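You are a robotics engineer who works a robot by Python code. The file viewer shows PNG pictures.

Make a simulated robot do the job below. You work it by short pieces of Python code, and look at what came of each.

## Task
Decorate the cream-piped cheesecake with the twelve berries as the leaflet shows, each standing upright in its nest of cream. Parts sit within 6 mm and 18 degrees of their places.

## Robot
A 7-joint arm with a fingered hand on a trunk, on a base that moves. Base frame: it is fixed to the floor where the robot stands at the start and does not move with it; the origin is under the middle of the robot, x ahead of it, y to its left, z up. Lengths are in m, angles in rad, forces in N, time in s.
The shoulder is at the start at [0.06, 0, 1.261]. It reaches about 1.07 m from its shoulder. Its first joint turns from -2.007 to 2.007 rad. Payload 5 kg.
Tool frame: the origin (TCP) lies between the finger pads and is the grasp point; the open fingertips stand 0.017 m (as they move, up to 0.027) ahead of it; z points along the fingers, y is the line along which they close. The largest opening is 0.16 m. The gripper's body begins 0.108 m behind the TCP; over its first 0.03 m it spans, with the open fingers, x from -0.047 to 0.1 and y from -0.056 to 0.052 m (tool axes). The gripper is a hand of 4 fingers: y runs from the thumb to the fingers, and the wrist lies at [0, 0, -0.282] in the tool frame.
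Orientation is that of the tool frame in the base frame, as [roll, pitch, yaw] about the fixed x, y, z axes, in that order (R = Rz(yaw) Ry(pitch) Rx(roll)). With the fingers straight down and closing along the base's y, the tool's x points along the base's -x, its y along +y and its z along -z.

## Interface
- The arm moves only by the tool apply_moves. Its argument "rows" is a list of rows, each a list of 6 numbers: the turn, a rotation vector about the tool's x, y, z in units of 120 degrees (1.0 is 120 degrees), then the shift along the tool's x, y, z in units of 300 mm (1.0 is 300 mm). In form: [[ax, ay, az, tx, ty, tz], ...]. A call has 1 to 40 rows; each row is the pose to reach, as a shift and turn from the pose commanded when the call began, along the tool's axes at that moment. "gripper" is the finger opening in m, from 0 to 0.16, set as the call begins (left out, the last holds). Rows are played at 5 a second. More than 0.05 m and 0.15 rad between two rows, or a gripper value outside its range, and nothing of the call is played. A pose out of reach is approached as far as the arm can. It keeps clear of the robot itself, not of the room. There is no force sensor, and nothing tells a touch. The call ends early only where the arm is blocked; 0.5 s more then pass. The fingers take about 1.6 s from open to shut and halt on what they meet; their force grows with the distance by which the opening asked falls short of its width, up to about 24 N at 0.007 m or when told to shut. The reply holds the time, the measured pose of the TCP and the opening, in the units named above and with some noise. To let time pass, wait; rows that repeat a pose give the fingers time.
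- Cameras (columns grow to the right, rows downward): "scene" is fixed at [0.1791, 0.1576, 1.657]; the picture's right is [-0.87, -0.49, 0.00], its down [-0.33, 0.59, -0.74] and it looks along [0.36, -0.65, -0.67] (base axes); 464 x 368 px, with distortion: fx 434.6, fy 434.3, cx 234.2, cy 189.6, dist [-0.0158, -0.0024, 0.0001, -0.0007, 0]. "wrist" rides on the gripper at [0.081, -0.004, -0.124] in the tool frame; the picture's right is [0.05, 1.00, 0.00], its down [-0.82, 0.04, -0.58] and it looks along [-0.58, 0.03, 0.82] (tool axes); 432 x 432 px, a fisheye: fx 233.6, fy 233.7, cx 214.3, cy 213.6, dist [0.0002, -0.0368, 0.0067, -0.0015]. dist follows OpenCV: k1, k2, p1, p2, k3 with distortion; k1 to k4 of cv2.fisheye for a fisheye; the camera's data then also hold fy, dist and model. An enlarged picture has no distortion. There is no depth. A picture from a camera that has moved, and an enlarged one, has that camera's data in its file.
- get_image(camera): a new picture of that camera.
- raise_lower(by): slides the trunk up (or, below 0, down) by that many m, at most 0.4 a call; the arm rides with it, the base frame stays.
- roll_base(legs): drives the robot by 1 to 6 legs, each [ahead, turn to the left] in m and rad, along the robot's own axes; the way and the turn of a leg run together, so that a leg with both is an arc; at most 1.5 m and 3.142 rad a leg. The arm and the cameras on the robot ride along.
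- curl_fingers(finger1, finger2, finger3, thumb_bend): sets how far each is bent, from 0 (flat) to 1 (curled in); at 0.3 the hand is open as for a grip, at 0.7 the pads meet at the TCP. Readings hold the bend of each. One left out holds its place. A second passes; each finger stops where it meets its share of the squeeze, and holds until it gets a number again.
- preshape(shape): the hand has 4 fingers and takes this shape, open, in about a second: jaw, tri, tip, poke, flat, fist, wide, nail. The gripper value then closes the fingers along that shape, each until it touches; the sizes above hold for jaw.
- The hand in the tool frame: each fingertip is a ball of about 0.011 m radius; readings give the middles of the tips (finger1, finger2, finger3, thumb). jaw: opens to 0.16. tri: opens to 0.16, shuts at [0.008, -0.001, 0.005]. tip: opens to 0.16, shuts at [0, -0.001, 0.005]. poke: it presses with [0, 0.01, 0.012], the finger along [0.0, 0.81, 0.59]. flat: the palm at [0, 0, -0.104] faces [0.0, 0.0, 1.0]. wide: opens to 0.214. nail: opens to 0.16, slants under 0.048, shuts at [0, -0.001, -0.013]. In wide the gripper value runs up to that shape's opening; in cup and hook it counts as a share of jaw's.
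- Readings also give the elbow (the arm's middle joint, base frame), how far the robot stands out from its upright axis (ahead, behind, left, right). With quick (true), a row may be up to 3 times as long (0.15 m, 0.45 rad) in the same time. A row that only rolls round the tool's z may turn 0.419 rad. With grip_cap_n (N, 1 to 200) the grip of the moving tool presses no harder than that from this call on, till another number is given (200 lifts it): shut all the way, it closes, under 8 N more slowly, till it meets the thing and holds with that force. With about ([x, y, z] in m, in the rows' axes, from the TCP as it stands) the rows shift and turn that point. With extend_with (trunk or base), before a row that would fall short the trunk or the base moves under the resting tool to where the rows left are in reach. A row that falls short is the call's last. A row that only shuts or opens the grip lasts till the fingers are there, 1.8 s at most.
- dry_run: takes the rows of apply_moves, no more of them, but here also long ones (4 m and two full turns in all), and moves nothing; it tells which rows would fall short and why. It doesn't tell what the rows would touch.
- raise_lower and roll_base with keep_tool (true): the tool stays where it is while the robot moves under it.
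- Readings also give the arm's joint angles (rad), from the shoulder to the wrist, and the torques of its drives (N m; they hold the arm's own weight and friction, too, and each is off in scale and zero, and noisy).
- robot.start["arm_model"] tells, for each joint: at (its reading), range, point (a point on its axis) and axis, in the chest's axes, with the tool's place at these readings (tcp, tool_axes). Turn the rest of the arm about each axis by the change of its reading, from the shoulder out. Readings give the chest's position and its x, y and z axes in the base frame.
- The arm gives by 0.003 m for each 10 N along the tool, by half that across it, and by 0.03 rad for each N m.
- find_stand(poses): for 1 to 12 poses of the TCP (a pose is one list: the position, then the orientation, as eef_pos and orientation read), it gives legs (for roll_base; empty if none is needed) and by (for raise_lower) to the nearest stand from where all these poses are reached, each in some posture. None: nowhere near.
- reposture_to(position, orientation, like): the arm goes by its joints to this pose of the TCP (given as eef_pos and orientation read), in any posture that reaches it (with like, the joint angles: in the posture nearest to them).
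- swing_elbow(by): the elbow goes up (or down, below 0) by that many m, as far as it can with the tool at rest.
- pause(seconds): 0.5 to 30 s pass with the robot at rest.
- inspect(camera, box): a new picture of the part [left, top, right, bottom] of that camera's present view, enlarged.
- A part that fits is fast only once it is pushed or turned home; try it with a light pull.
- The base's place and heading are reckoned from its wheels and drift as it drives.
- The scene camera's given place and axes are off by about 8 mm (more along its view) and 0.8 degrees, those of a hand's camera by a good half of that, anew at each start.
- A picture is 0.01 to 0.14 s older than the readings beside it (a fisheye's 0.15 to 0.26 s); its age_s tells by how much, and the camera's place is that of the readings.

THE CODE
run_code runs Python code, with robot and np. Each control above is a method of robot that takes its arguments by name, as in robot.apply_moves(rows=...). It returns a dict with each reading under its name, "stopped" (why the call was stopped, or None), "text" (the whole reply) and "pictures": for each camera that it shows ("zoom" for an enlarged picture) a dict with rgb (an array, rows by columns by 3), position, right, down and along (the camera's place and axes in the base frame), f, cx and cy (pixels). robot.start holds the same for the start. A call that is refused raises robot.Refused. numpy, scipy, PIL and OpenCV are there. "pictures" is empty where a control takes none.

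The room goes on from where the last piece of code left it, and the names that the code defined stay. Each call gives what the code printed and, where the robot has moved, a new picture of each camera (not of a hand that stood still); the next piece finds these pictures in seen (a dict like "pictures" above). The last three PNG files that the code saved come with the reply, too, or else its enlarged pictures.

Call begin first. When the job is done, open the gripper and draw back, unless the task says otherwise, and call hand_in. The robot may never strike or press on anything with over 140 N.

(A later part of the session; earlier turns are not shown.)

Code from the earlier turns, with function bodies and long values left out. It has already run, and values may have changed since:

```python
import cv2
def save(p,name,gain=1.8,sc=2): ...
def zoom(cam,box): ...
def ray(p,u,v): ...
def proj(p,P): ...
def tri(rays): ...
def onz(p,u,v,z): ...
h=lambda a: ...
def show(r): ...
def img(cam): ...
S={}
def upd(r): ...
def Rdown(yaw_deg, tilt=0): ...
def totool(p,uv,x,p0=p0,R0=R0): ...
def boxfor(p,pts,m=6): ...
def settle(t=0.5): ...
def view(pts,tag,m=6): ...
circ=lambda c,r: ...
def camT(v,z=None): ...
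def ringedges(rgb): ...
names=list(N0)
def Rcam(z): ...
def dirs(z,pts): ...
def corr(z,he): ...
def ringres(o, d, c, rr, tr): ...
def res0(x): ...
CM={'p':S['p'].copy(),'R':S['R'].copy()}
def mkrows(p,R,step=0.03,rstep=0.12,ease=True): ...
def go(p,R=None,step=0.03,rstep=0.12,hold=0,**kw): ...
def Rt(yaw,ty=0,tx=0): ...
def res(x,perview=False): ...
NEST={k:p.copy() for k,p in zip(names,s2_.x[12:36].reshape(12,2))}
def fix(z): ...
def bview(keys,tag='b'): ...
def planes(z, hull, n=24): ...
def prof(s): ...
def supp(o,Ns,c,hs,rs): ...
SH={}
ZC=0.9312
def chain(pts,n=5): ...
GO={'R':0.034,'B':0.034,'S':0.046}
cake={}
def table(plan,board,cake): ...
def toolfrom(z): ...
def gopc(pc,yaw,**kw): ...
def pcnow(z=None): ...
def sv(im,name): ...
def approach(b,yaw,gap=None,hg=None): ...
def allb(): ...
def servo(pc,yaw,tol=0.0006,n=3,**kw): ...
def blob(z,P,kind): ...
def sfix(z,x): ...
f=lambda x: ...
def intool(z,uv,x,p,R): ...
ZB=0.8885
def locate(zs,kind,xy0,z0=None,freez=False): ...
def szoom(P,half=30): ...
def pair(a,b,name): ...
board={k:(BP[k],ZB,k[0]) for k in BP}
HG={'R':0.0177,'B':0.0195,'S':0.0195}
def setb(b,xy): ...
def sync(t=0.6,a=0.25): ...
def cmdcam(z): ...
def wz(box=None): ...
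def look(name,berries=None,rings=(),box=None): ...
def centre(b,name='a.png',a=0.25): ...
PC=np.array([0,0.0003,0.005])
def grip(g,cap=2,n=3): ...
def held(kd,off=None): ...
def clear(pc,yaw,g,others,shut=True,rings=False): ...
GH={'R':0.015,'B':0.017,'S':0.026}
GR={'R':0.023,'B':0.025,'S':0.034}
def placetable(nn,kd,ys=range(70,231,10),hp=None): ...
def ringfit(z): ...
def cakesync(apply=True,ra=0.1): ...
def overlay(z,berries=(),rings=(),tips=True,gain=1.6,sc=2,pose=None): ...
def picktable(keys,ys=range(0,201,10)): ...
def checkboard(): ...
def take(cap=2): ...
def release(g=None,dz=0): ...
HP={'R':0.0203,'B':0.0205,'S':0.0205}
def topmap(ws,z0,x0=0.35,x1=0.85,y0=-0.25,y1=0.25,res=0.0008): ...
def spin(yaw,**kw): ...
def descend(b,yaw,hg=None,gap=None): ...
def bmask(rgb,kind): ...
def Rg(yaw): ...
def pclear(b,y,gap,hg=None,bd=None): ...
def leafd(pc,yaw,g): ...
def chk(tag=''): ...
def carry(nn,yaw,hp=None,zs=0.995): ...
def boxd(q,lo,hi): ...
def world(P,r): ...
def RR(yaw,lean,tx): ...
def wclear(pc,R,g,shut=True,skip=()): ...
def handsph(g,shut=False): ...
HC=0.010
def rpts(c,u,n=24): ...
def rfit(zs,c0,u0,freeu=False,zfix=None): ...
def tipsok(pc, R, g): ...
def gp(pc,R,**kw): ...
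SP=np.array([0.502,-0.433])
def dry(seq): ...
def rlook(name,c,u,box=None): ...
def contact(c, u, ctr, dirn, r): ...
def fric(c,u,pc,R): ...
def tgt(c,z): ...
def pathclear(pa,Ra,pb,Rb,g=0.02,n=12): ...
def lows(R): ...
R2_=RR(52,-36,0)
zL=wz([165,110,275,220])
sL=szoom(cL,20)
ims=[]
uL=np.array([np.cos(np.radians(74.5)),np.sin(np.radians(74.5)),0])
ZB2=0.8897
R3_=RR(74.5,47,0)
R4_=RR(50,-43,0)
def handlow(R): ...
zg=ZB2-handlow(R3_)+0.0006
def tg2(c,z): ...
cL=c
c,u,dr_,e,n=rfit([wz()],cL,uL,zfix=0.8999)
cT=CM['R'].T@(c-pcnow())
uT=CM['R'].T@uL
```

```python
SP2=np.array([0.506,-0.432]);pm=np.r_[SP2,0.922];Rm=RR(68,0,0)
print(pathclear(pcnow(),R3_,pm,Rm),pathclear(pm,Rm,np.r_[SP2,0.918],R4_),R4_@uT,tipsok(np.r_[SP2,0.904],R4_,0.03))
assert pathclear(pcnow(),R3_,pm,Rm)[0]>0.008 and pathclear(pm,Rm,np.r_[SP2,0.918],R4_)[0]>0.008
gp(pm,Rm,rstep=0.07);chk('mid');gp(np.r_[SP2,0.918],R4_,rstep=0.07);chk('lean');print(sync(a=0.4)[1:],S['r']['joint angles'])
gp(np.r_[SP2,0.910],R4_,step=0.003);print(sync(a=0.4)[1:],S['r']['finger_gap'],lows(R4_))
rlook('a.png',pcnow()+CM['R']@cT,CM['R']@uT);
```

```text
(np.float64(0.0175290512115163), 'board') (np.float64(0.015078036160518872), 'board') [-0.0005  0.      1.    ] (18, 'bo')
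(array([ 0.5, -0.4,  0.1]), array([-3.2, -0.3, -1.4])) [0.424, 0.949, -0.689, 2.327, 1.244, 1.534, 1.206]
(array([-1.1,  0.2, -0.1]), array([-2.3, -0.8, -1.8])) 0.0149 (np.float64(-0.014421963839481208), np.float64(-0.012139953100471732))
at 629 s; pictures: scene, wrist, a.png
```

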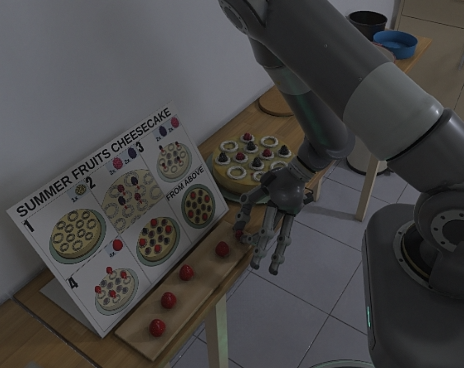

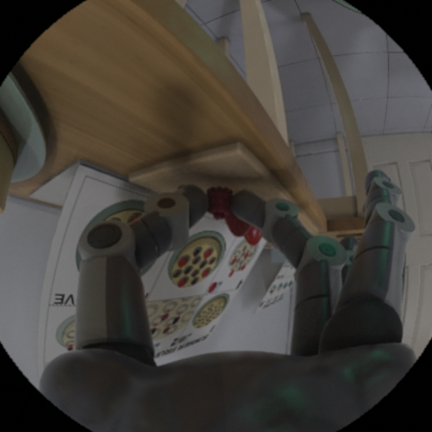

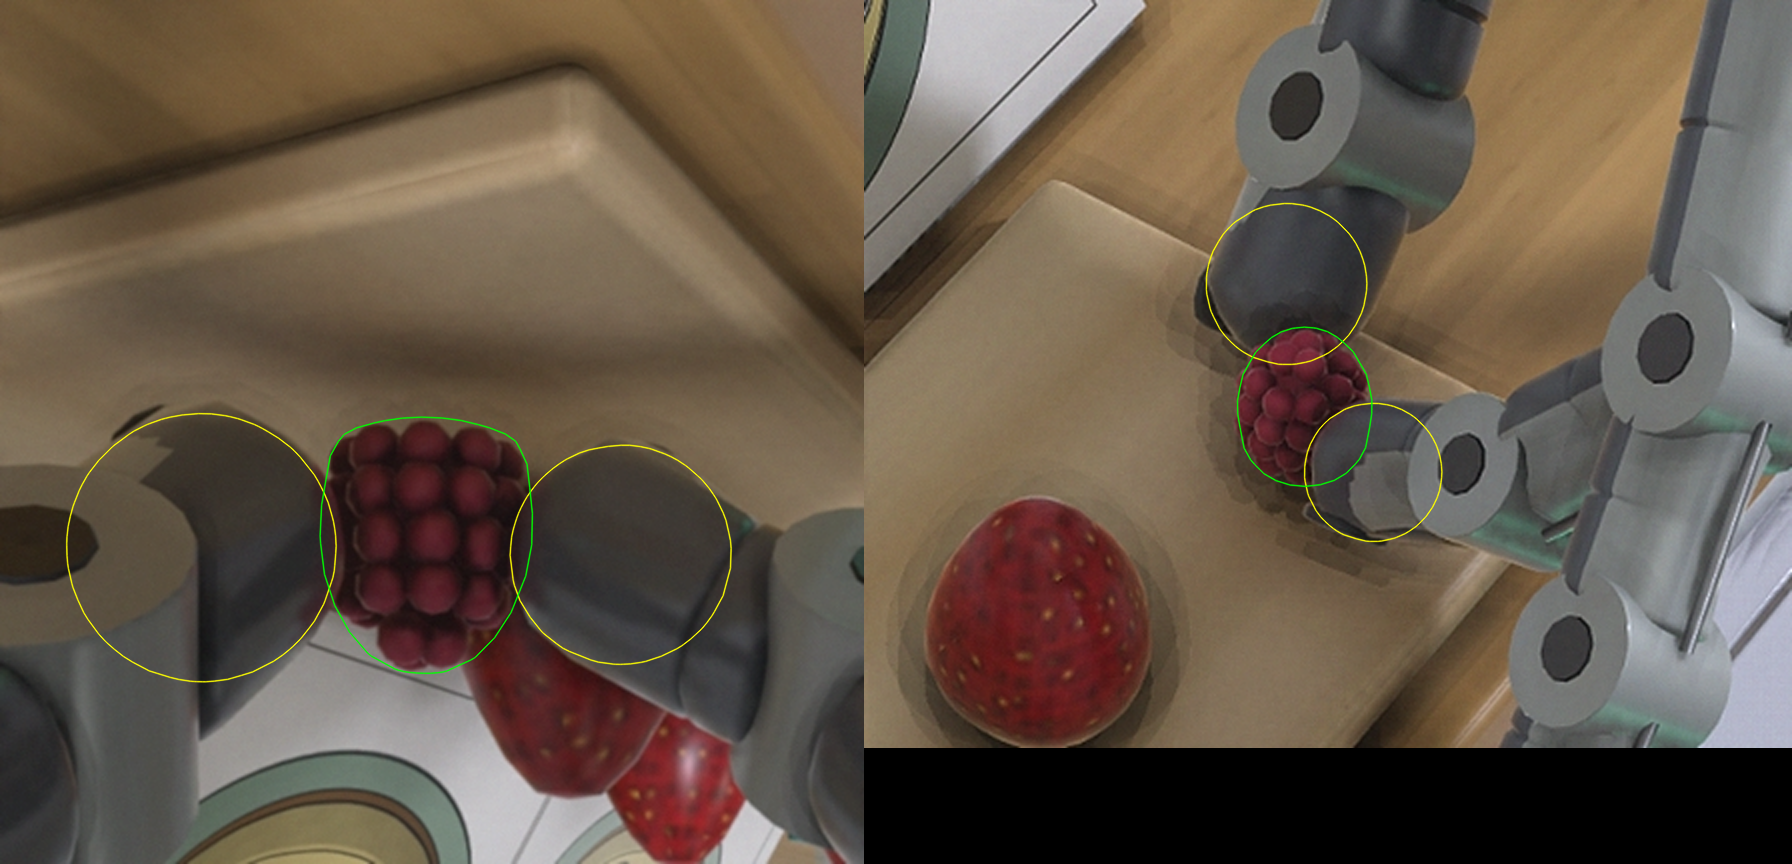

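```python
gp(np.r_[SP2,0.9043],R4_,step=0.002);print(sync(a=0.2)[1:]);show(S['r'])
cU=pcnow()+CM['R']@cT;cU[2]=ZB2+HC
grip(0.024,2,n=4);settle(1.2);show(S['r']);rlook('b.png',cU,np.array([0,0,1.]))
grip(0.034,2,n=3);settle(0.6)
gp(pcnow()+0.008*CM['R'][:,0]*[1,1,0]+[0,0,0.012],R4_,step=0.004);gp(pcnow()+[0,0,0.03],R4_,step=0.008)
gp(np.r_[SP2,0.975],RR(75,0,0),rstep=0.09);S['lean']=0;gopc(np.r_[SP2,0.975],115);S['yaw']=115;print(sync(a=0.4)[1:])
z=wz([165,110,275,220]);s=szoom(cU,20);x,e=locate([z,s],'R',cU[:2],freez=True);print(x,e)
setb('R4',x);pair(overlay(z,allb()),overlay(s,allb(),gain=2),'a.png');picktable(['R4'],range(90,161,10))
```

```text
(array([-0.3, -1. , -0.8]), array([-1.9, -0.7, -2.1]))
{'t': 630.7, 'eef_pos': [0.5024, -0.4352, 0.9069], 'orientation': [3.141, 0.752, -2.267], 'finger_gap': 0.0149, 'bend': [0.14, 0.66, 0.14, 0.67], 'fingertips': [[0.03, 0.1108, -0.0041], [0.0009, 0.019, 0.007], [-0.0297, 0.1114, -0.0037], [0.0003, -0.0189, 0.0041]], 'stopped': None}
{'t': 633.4, 'eef_pos': [0.5024, -0.4352, 0.9069], 'orientation': [3.141, 0.752, -2.267], 'finger_gap': 0.0241, 'bend': [0.14, 0.64, 0.14, 0.64], 'fingertips': [[0.03, 0.1108, -0.0041], [0.0011, 0.0218, 0.0056], [-0.0297, 0.1114, -0.0037], [-0.0002, -0.0241, 0.0043]], 'stopped': None}
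(array([0.3, 0.1, 0.9]), array([ 4.5, -1.7,  2.7]))
[ 0.5078 -0.4279  0.0004  0.889 ] 0.1731785033578602
R4 90:23S1 100:20S1 110:15S1 120:10S1 130:4S1 140:0S1 150:-4S1 160:-7S1
at 644 s; pictures: scene, wrist, b.png, a.png
```

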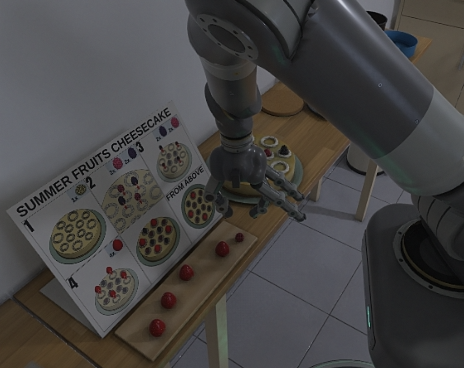

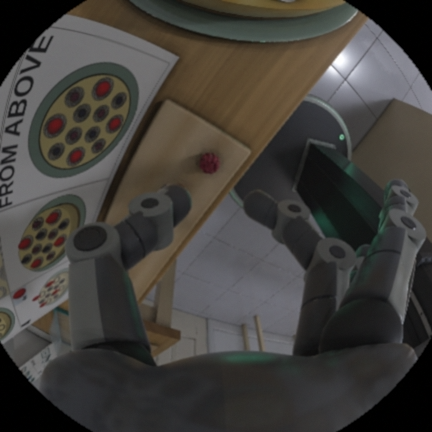

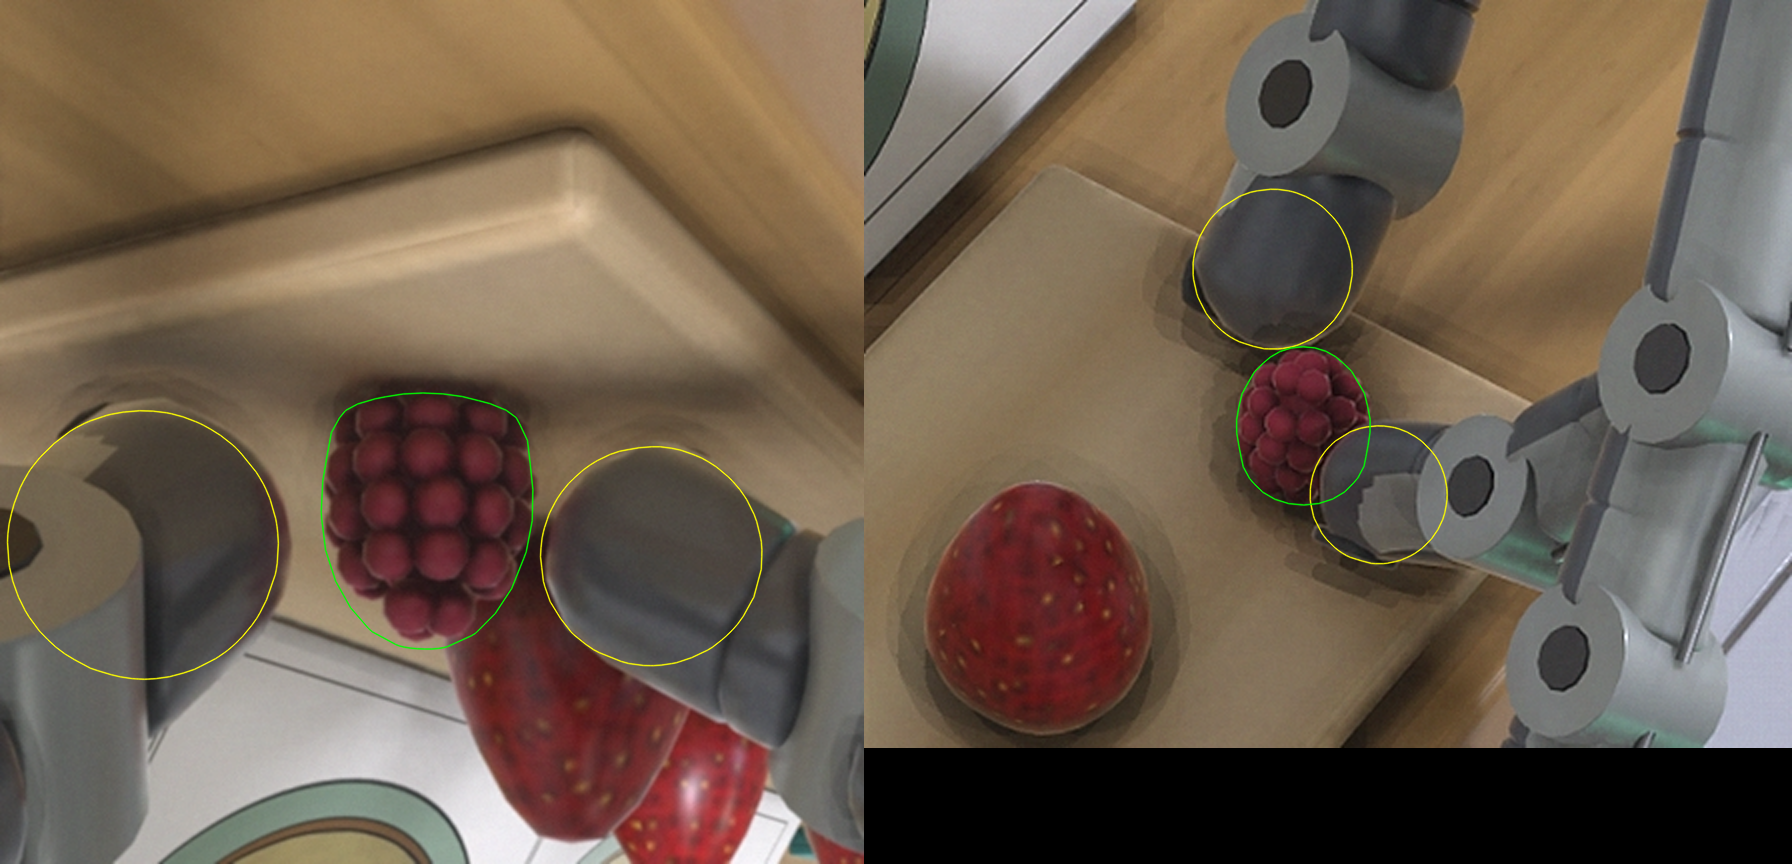

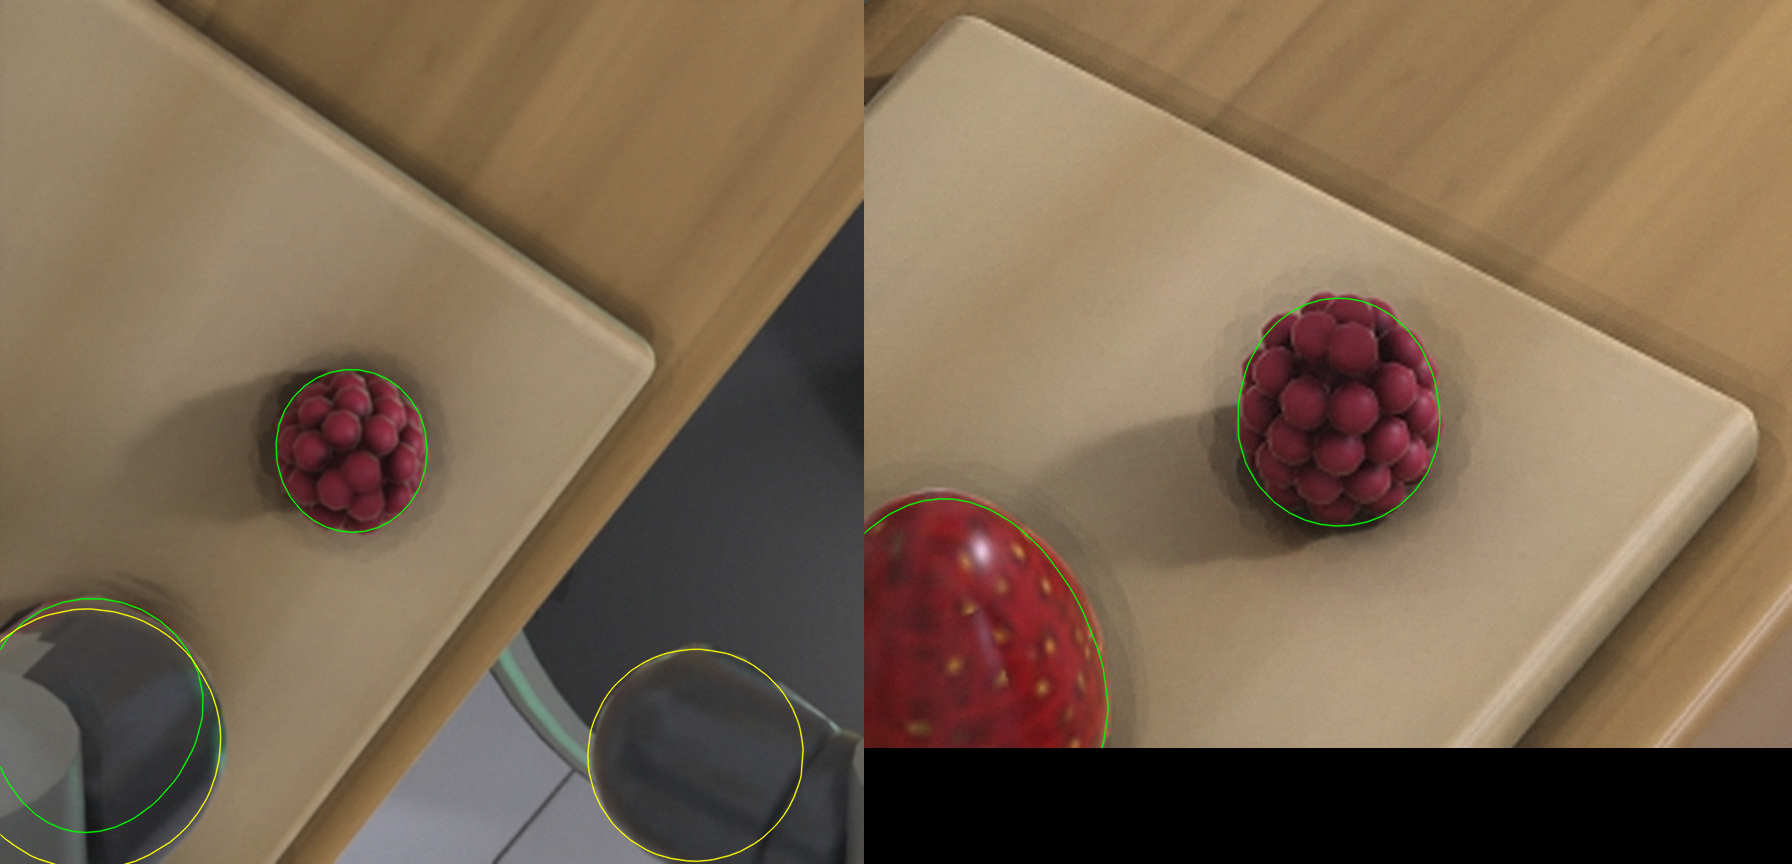

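```python
x,off=descend('R4',105,hg=0.0172,gap=0.033)
```

```text
hover [-0.4  1.  -0.4] [-1.7  1.6 -1.2] located [ 0.5082 -0.4273  0.0004] 0.1359540264222444 was [ 0.5078 -0.4279] q [-0.328, 0.836, -1.021, 2.241, 0.834, 0.902, 1.531]
mid [-0.  1.  1.] [-1.1  2.9 -2.1] [ 0.508  -0.4281  0.0004] 0.16444184358116562
down [ 0.9 -0.   0.4] [-1.5  1.7 -1.9] h 17.3 berry in tool (mm) [-0.5  0.1  0. ] 0.13712836522097394 gap 0.0342 [[-0.0002, 0.0268, 0.0065], [0.0005, -0.0293, 0.0042]]
down [-0.3  0.1  0.2] [-2.   2.1 -2.9] h 17.2 berry in tool (mm) [ 0.4 -0.1 -0. ] 0.14507696039017257 gap 0.0342 [[-0.0002, 0.0268, 0.0065], [0.0005, -0.0293, 0.0042]]
at 654 s; pictures: scene, wrist, b.png, a.png
```

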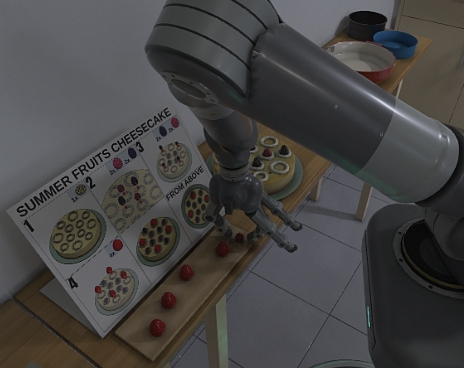

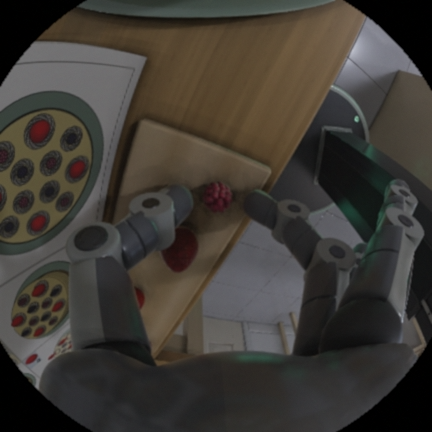

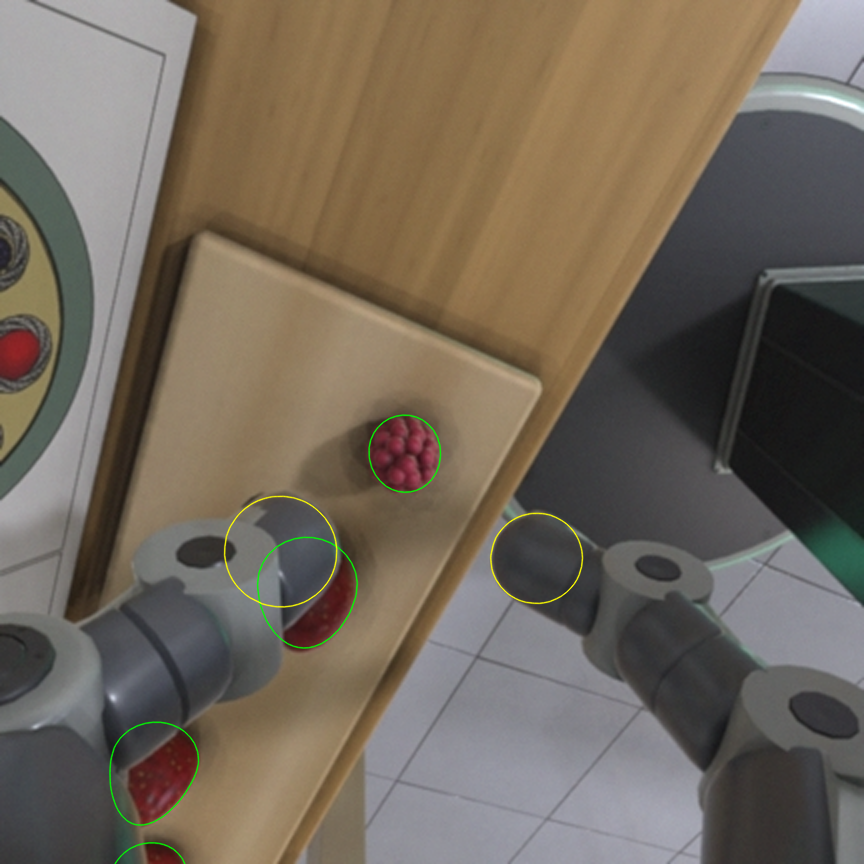

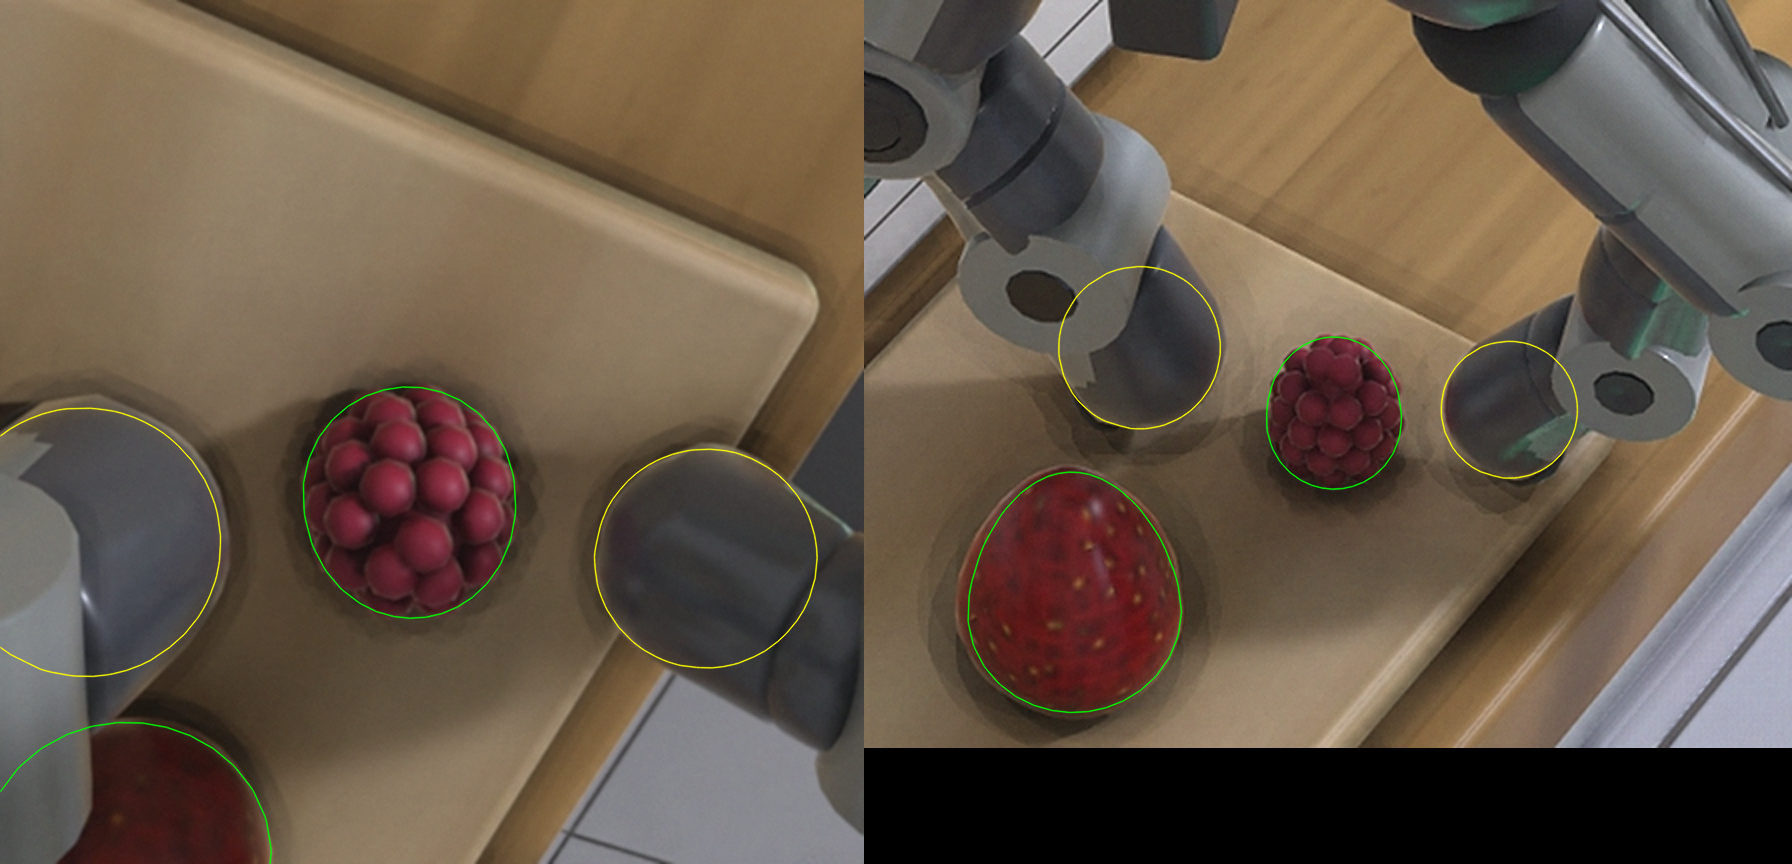

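```python
grip(0.0,3);settle(1.0);gopc(pcnow()+[0,0,0.005],105,step=0.003)
for i in range(4):
    settle(2.5);z=wz();x,e=locate([z],'R',pcnow()[:2],pcnow()[2]-S['hg']);print(S['r']['finger_gap'],(CM['R'].T@(np.r_[x[:2],pcnow()[2]]-pcnow())*1000).round(2),round(e,2))
look('a.png',held('R'));
```

```text
0.0141 [0.78 0.83 0.04] 0.32
0.0141 [0.8  0.87 0.05] 0.36
0.0141 [0.78 0.77 0.04] 0.35
0.0141 [0.77 0.76 0.04] 0.34
at 667 s; pictures: scene, wrist, a.png
```

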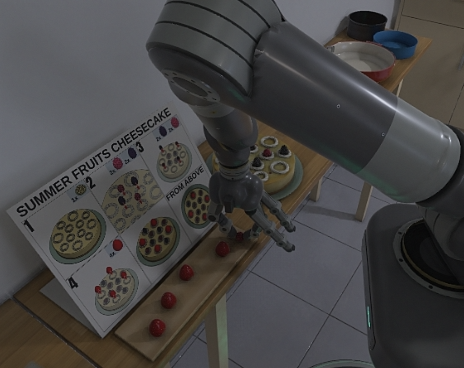

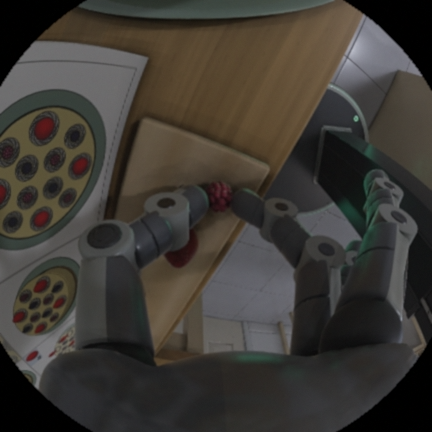

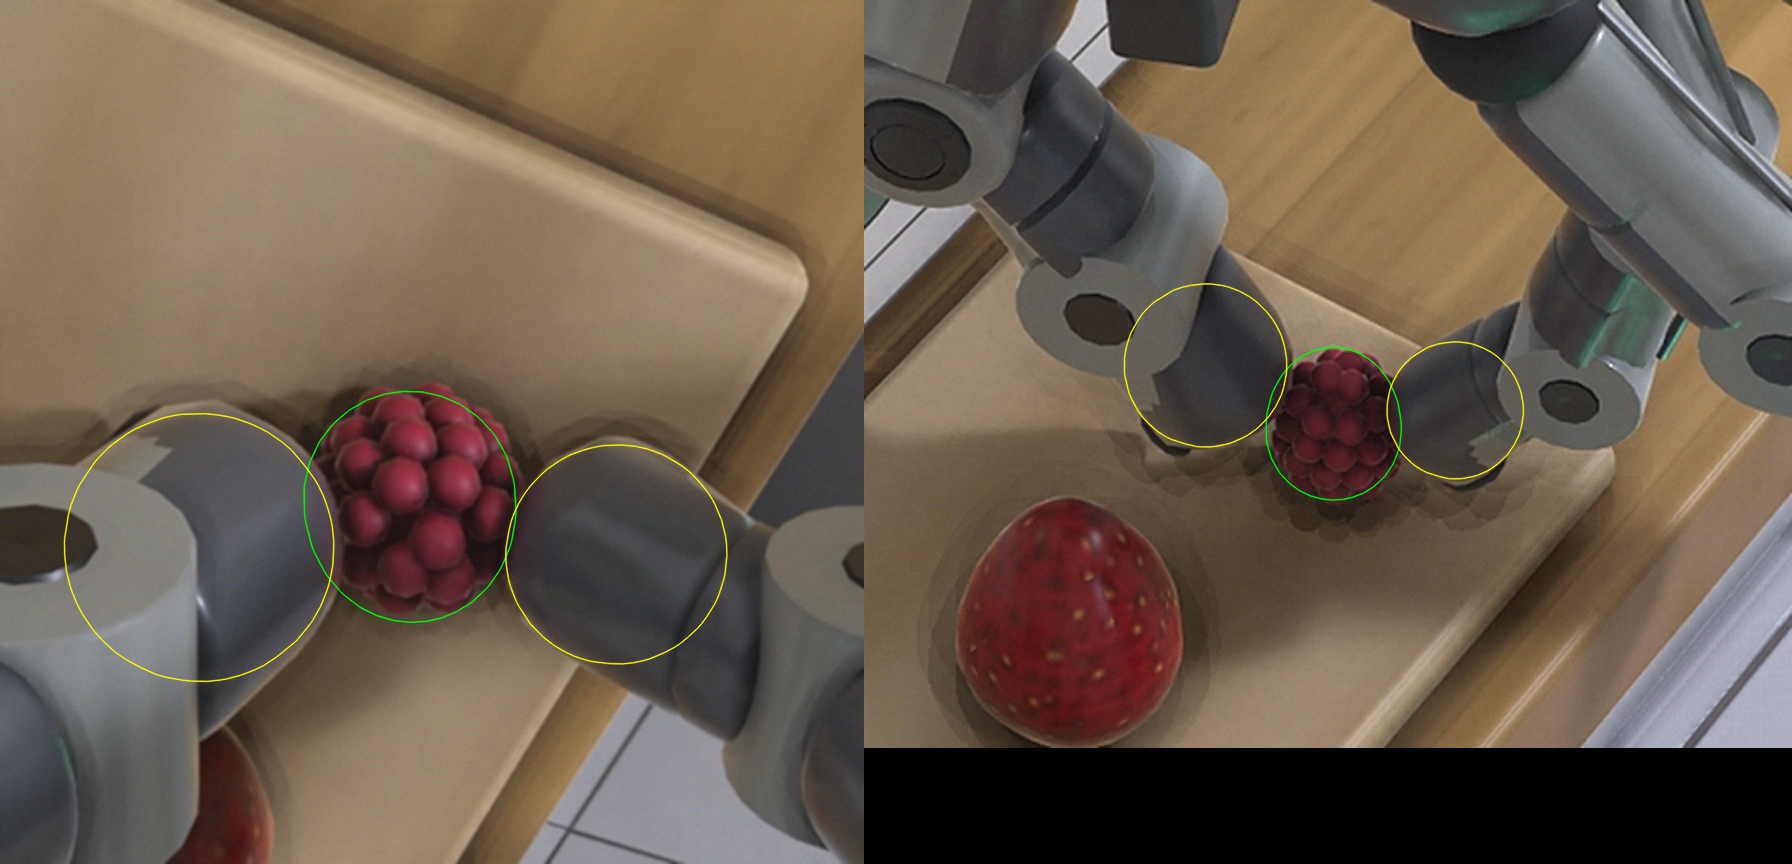

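```python
board.pop('R4',None);nn='o_fl';S['nn']=nn
wp=[(np.r_[pcnow()[:2],0.925],105),(np.array([0.53,-0.50,0.93]),105),(np.array([0.535,-0.53,0.972]),110),(np.r_[NEST[nn],0.972],125)]
pa,Ra=pcnow(),CM['R']
for p,y in wp[1:]:
    print(pathclear(pa if p is not wp[1][0] else wp[0][0],Ra,p,Rg(y)));pa,Ra=p,Rg(y)
for p,y in wp: gopc(p,y,step=0.01,rstep=0.06);S['yaw']=y;chk(str(p))
def lower(nn,yaw,hp,ih=(0,0)):
    o=Rg(yaw)@np.array([ih[0],ih[1],0])/1000;xy=NEST[nn]-o[:2];kd=S['b'][0]
    cakesync();chk('hover')
    gopc(np.r_[xy,ZC+hp+0.007],yaw,step=0.005);cakesync();chk('low')
    gopc(np.r_[xy,ZC+hp],yaw,step=0.003);cakesync()
    print('berry at',((pcnow()+o-np.r_[NEST[nn],ZC])*1000).round(1),'gap',S['r']['finger_gap']);look('c.png',[(pcnow()+o-[0,0,S['hg']],kd)],names)
lower(nn,125,0.0203,(0.7,0.7))
```

```text
(np.float64(0.021245517622429134), 'board')
(np.float64(0.023705021937584184), 'leaf')
(np.float64(0.016545517622428986), 'cake')
cake fit mm [-0.9 -1.  -0.7] mrad [ 5.8  0.3 -2.5] res 0.19 1141 9 reading [ 0.6  0.4 -2. ]
cake fit mm [ 0.5 -0.5  0.5] mrad [ 3.8  0.4 -2. ] res 0.17 1164 9 reading [ 0.9  0.8 -1.2]
cake fit mm [0.1 0.4 0.5] mrad [ 4.6  1.7 -2.3] res 0.19 1151 9 reading [ 1.2  2.1 -0.1]
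berry at [ 0.1  0.4 20.9] gap 0.0139
at 680 s; pictures: scene, wrist, c.png
```

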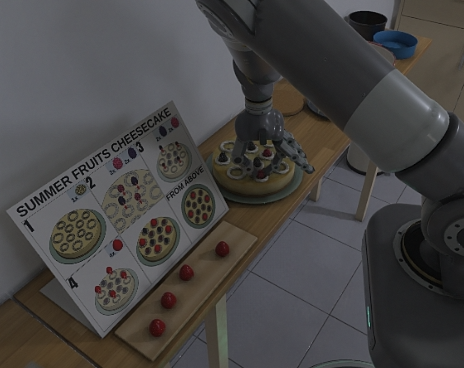

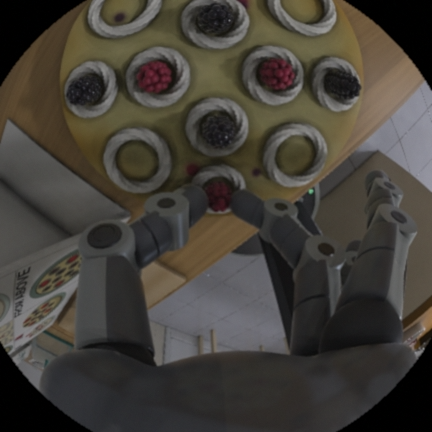

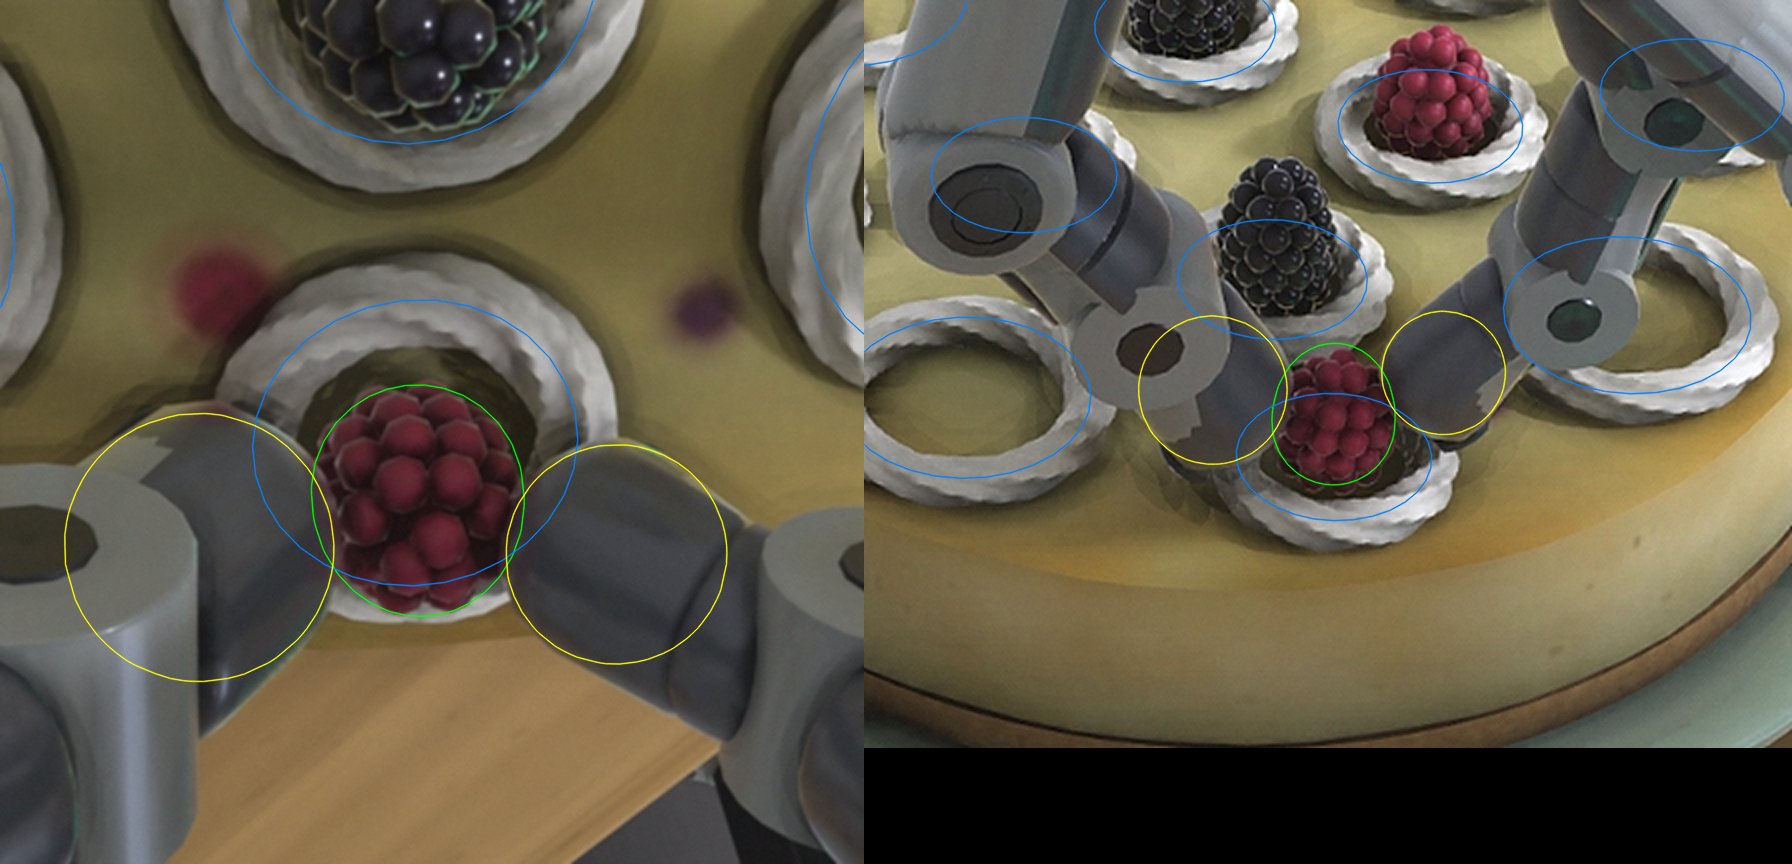

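```python
gopc(pcnow()+[0,-0.0003,-0.0008],125);settle(0.5)
release(0.023)
SH['S']=SH['S']+np.array([0.0007,0.0003,0,0,0,0])
_hs3=handsph
def handsph(g,shut=False):
    s=_hs3(g,shut)
    if shut: s=np.vstack([s]+[np.array(chain([(x,.1105,-.004,.012),(x,.097,-.032,.013),(x,.045,-.115,.016)])) for x in(-.03,.03)])
    return s
HG['S']=0.0192;HP['S']=0.0202;GO['S']=0.045;GH['S']=0.027;GR['S']=0.035
picktable(['S1','S2','S3','S4'],range(0,181,10))
ck=dict(cake)
for nn in ['S_back','S_left','S_right','S_front']:
    placetable(nn,'S',range(50,321,10));cake[nn]=(NEST[nn],ZC,'S')
cake.clear();cake.update(ck)
```

```text
cake fit mm [-2.  -0.1  0.2] mrad [ 3.7  0.2 -1.9] res 0.19 1279 9 reading [-2.6  0.7  0. ]
placed o_fl [0.2 1. ] 0.21538022417901623
S1 0:-2S2 10:9S2 20:25S2 30:37le 40:32le 50:26le 60:22le 70:19le 80:20le 90:19le 100:20le 110:22le 120:27le 130:33le 140:28S2 150:27S2 160:25S2 170:27S2 180:29S2
S2 0:2S4 10:4S3 20:1S4 30:2S4 40:10le 50:4le 60:0le 70:0le 80:-1le 90:-1le 100:0le 110:0le 120:5le 130:7S1 140:-3S1 150:-2S1 160:8S1 170:-3S1 180:-2S1
S3 0:0S4 10:-4S4 20:-4S4 30:0S4 40:5S4 50:13S4 60:12le 70:10le 80:10le 90:10le 100:10le 110:12le 120:17le 130:23le 140:23S4 150:17S4 160:10S4 170:2S4 180:0S4
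S4 0:0S3 10:-3S3 20:-3S3 30:0S3 40:2S3 50:10S3 60:17S3 70:23S3 80:28S3 90:29le 100:29le 110:32le 120:34S3 130:30S3 140:25S3 150:19S3 160:13S3 170:1S2 180:0S3
S_back own ring 0.2 50:0/7.6 60:-1/7.8 70:8/7.7 80:0/9.3 90:-1/8.9 100:4/7.6 110:2/7.8 120:4/7.7 130:6/9.3 140:10/9.8 150:8/9.4 160:9/9.3 170:9/8.8 180:6/7.0 190:5/6.1 200:6/6.2 210:6/7.2 220:10/5.5 230:8/4.7 240:7/4.4 250:8/4.7 260:10/5.9 270:5/5.5 280:5/4.7 290:3/4.4 300:5/4.7 310:6/5.9 320:10/6.9
S_left own ring 0.2 50:6/7.0 60:5/6.1 70:6/6.2 80:6/7.1 90:10/9.3 100:9/9.5 110:9/9.4 120:10/10.2 130:6/8.9 140:1/7.7 150:1/7.8 160:1/7.8 170:-3/9.4 180:1/8.9 190:6/7.6 200:-9/7.8 210:-6/7.7 220:3/9.3 230:-8/9.8 240:-7/9.4 250:4/9.4 260:6/8.9 270:11/7.0 280:9/6.1 290:4/6.2 300:-6/7.2 310:-9/5.5 320:-12/4.7
S_right own ring 0.2 50:5/9.9 60:4/9.5 70:5/9.5 80:6/8.7 90:10/6.9 100:9/6.0 110:9/6.2 120:10/7.1 130:5/5.4 140:4/4.5 150:3/4.3 160:5/4.5 170:6/5.8 180:10/5.5 190:8/4.6 200:7/4.4 210:8/4.6 220:9/5.8 230:6/7.1 240:6/6.1 250:6/6.2 260:6/7.2 270:10/9.4 280:6/9.4 290:-9/9.4 300:-6/10.1 310:5/8.8 320:-8/7.5
S_front own ring 0.2 50:7/4.6 60:7/4.4 70:8/4.6 80:10/5.8 90:5/5.5 100:5/4.6 110:3/4.4 120:5/4.6 130:6/5.8 140:11/7.0 150:9/6.1 160:9/6.2 170:10/7.1 180:5/9.3 190:4/9.4 200:-9/9.3 210:-6/10.0 220:7/8.8 230:-8/7.6 240:-7/7.7 250:8/7.7 260:0/9.2 270:-1/8.9 280:4/7.6 290:-9/7.7 300:-6/7.7 310:6/9.3 320:-8/9.9
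at 687 s; pictures: scene, wrist, a.png
```

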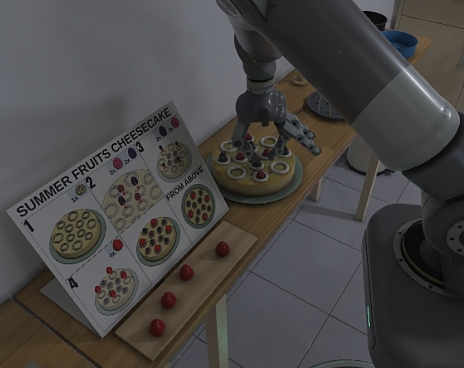

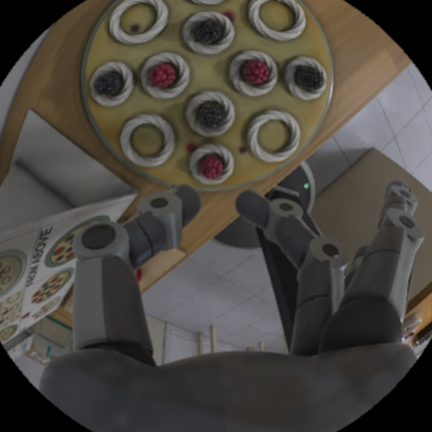

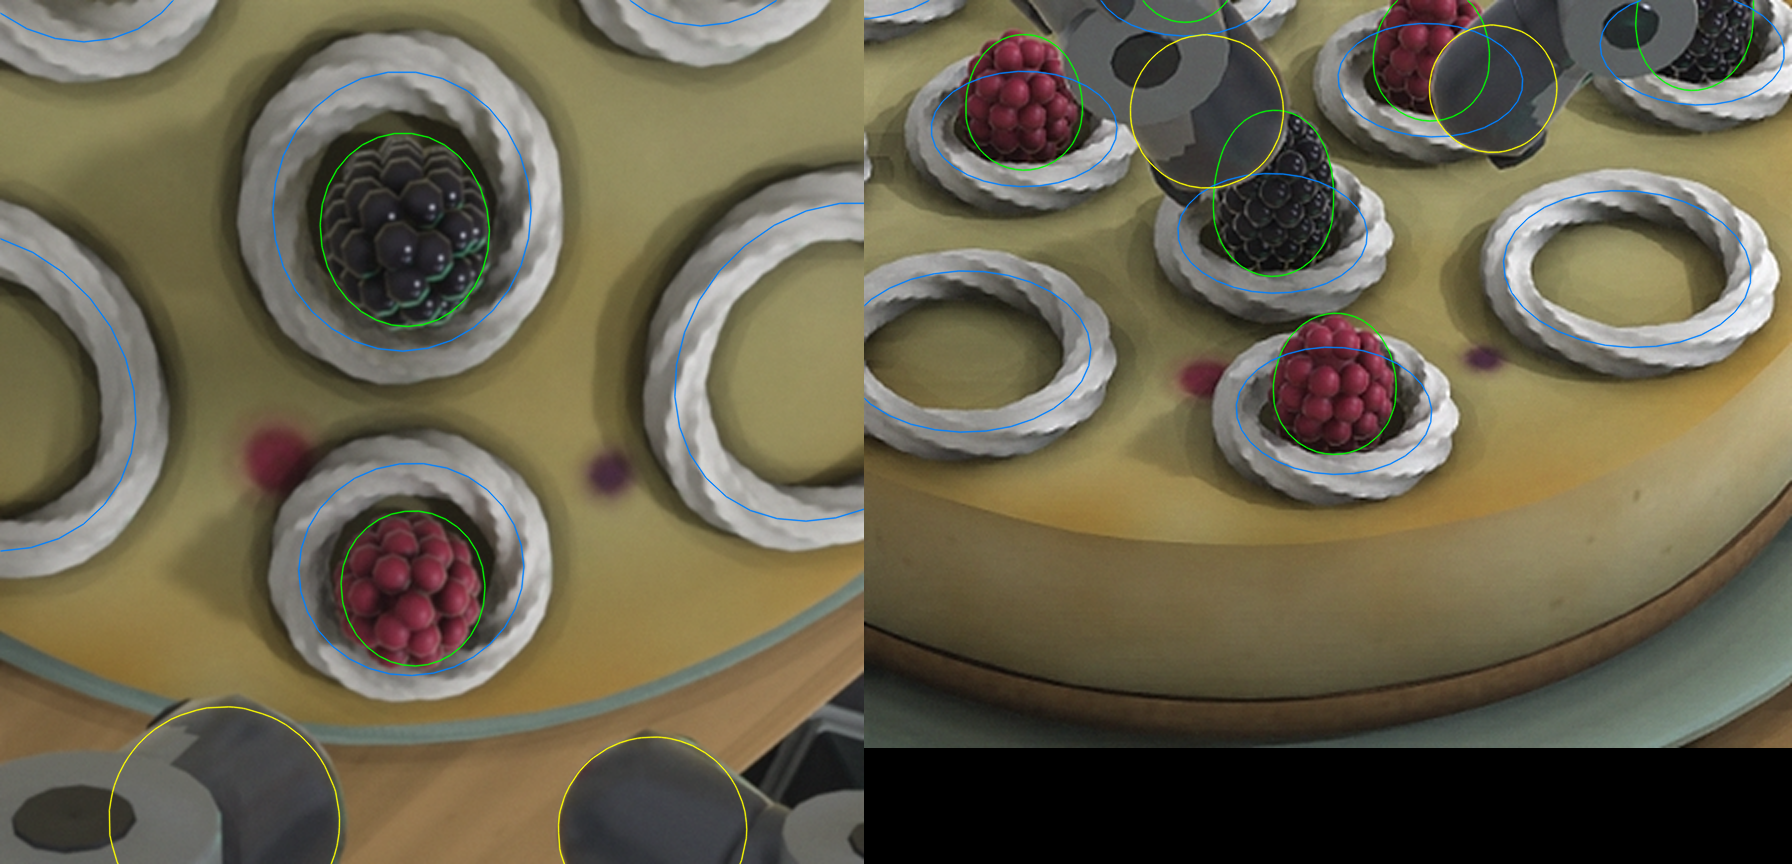

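```python
r=upd(robot.swing_elbow(by=0.1));print(r['elbow'],r['joint angles']);print(sync(a=0.4)[1:])
x,off=descend('S1',132)
```

```text
[0.3469, -0.4113, 1.568] [0.602, 0.565, -0.342, 1.946, -0.002, 0.803, 1.613]
(array([ 0.3,  1.2, -1.1]), array([ 0. , -1.4,  0.9]))
hover [ 1.1 -0.5 -0. ] [-0.6 -1.1 -2.8] located [ 0.5221 -0.3763  0.0002] 0.4086182825554384 was [ 0.5232 -0.3771] q [0.176, 0.52, -0.269, 2.227, 0.086, 0.529, 2.009]
mid [-0.7  0.2 -0.4] [ 0.6 -1.2 -3.8] [ 0.5222 -0.3757  0.0001] 0.3950412807686246
down [ 0.9 -0.1 -1. ] [ 0.9 -1.6  6.9] h 19.0 berry in tool (mm) [-0.  -0.1 -0. ] 0.4343353260147118 gap 0.0428 [[0.0, 0.0326, 0.007], [0.0001, -0.0347, 0.0046]]
at 699 s; pictures: scene, wrist, b.png, a.png
```

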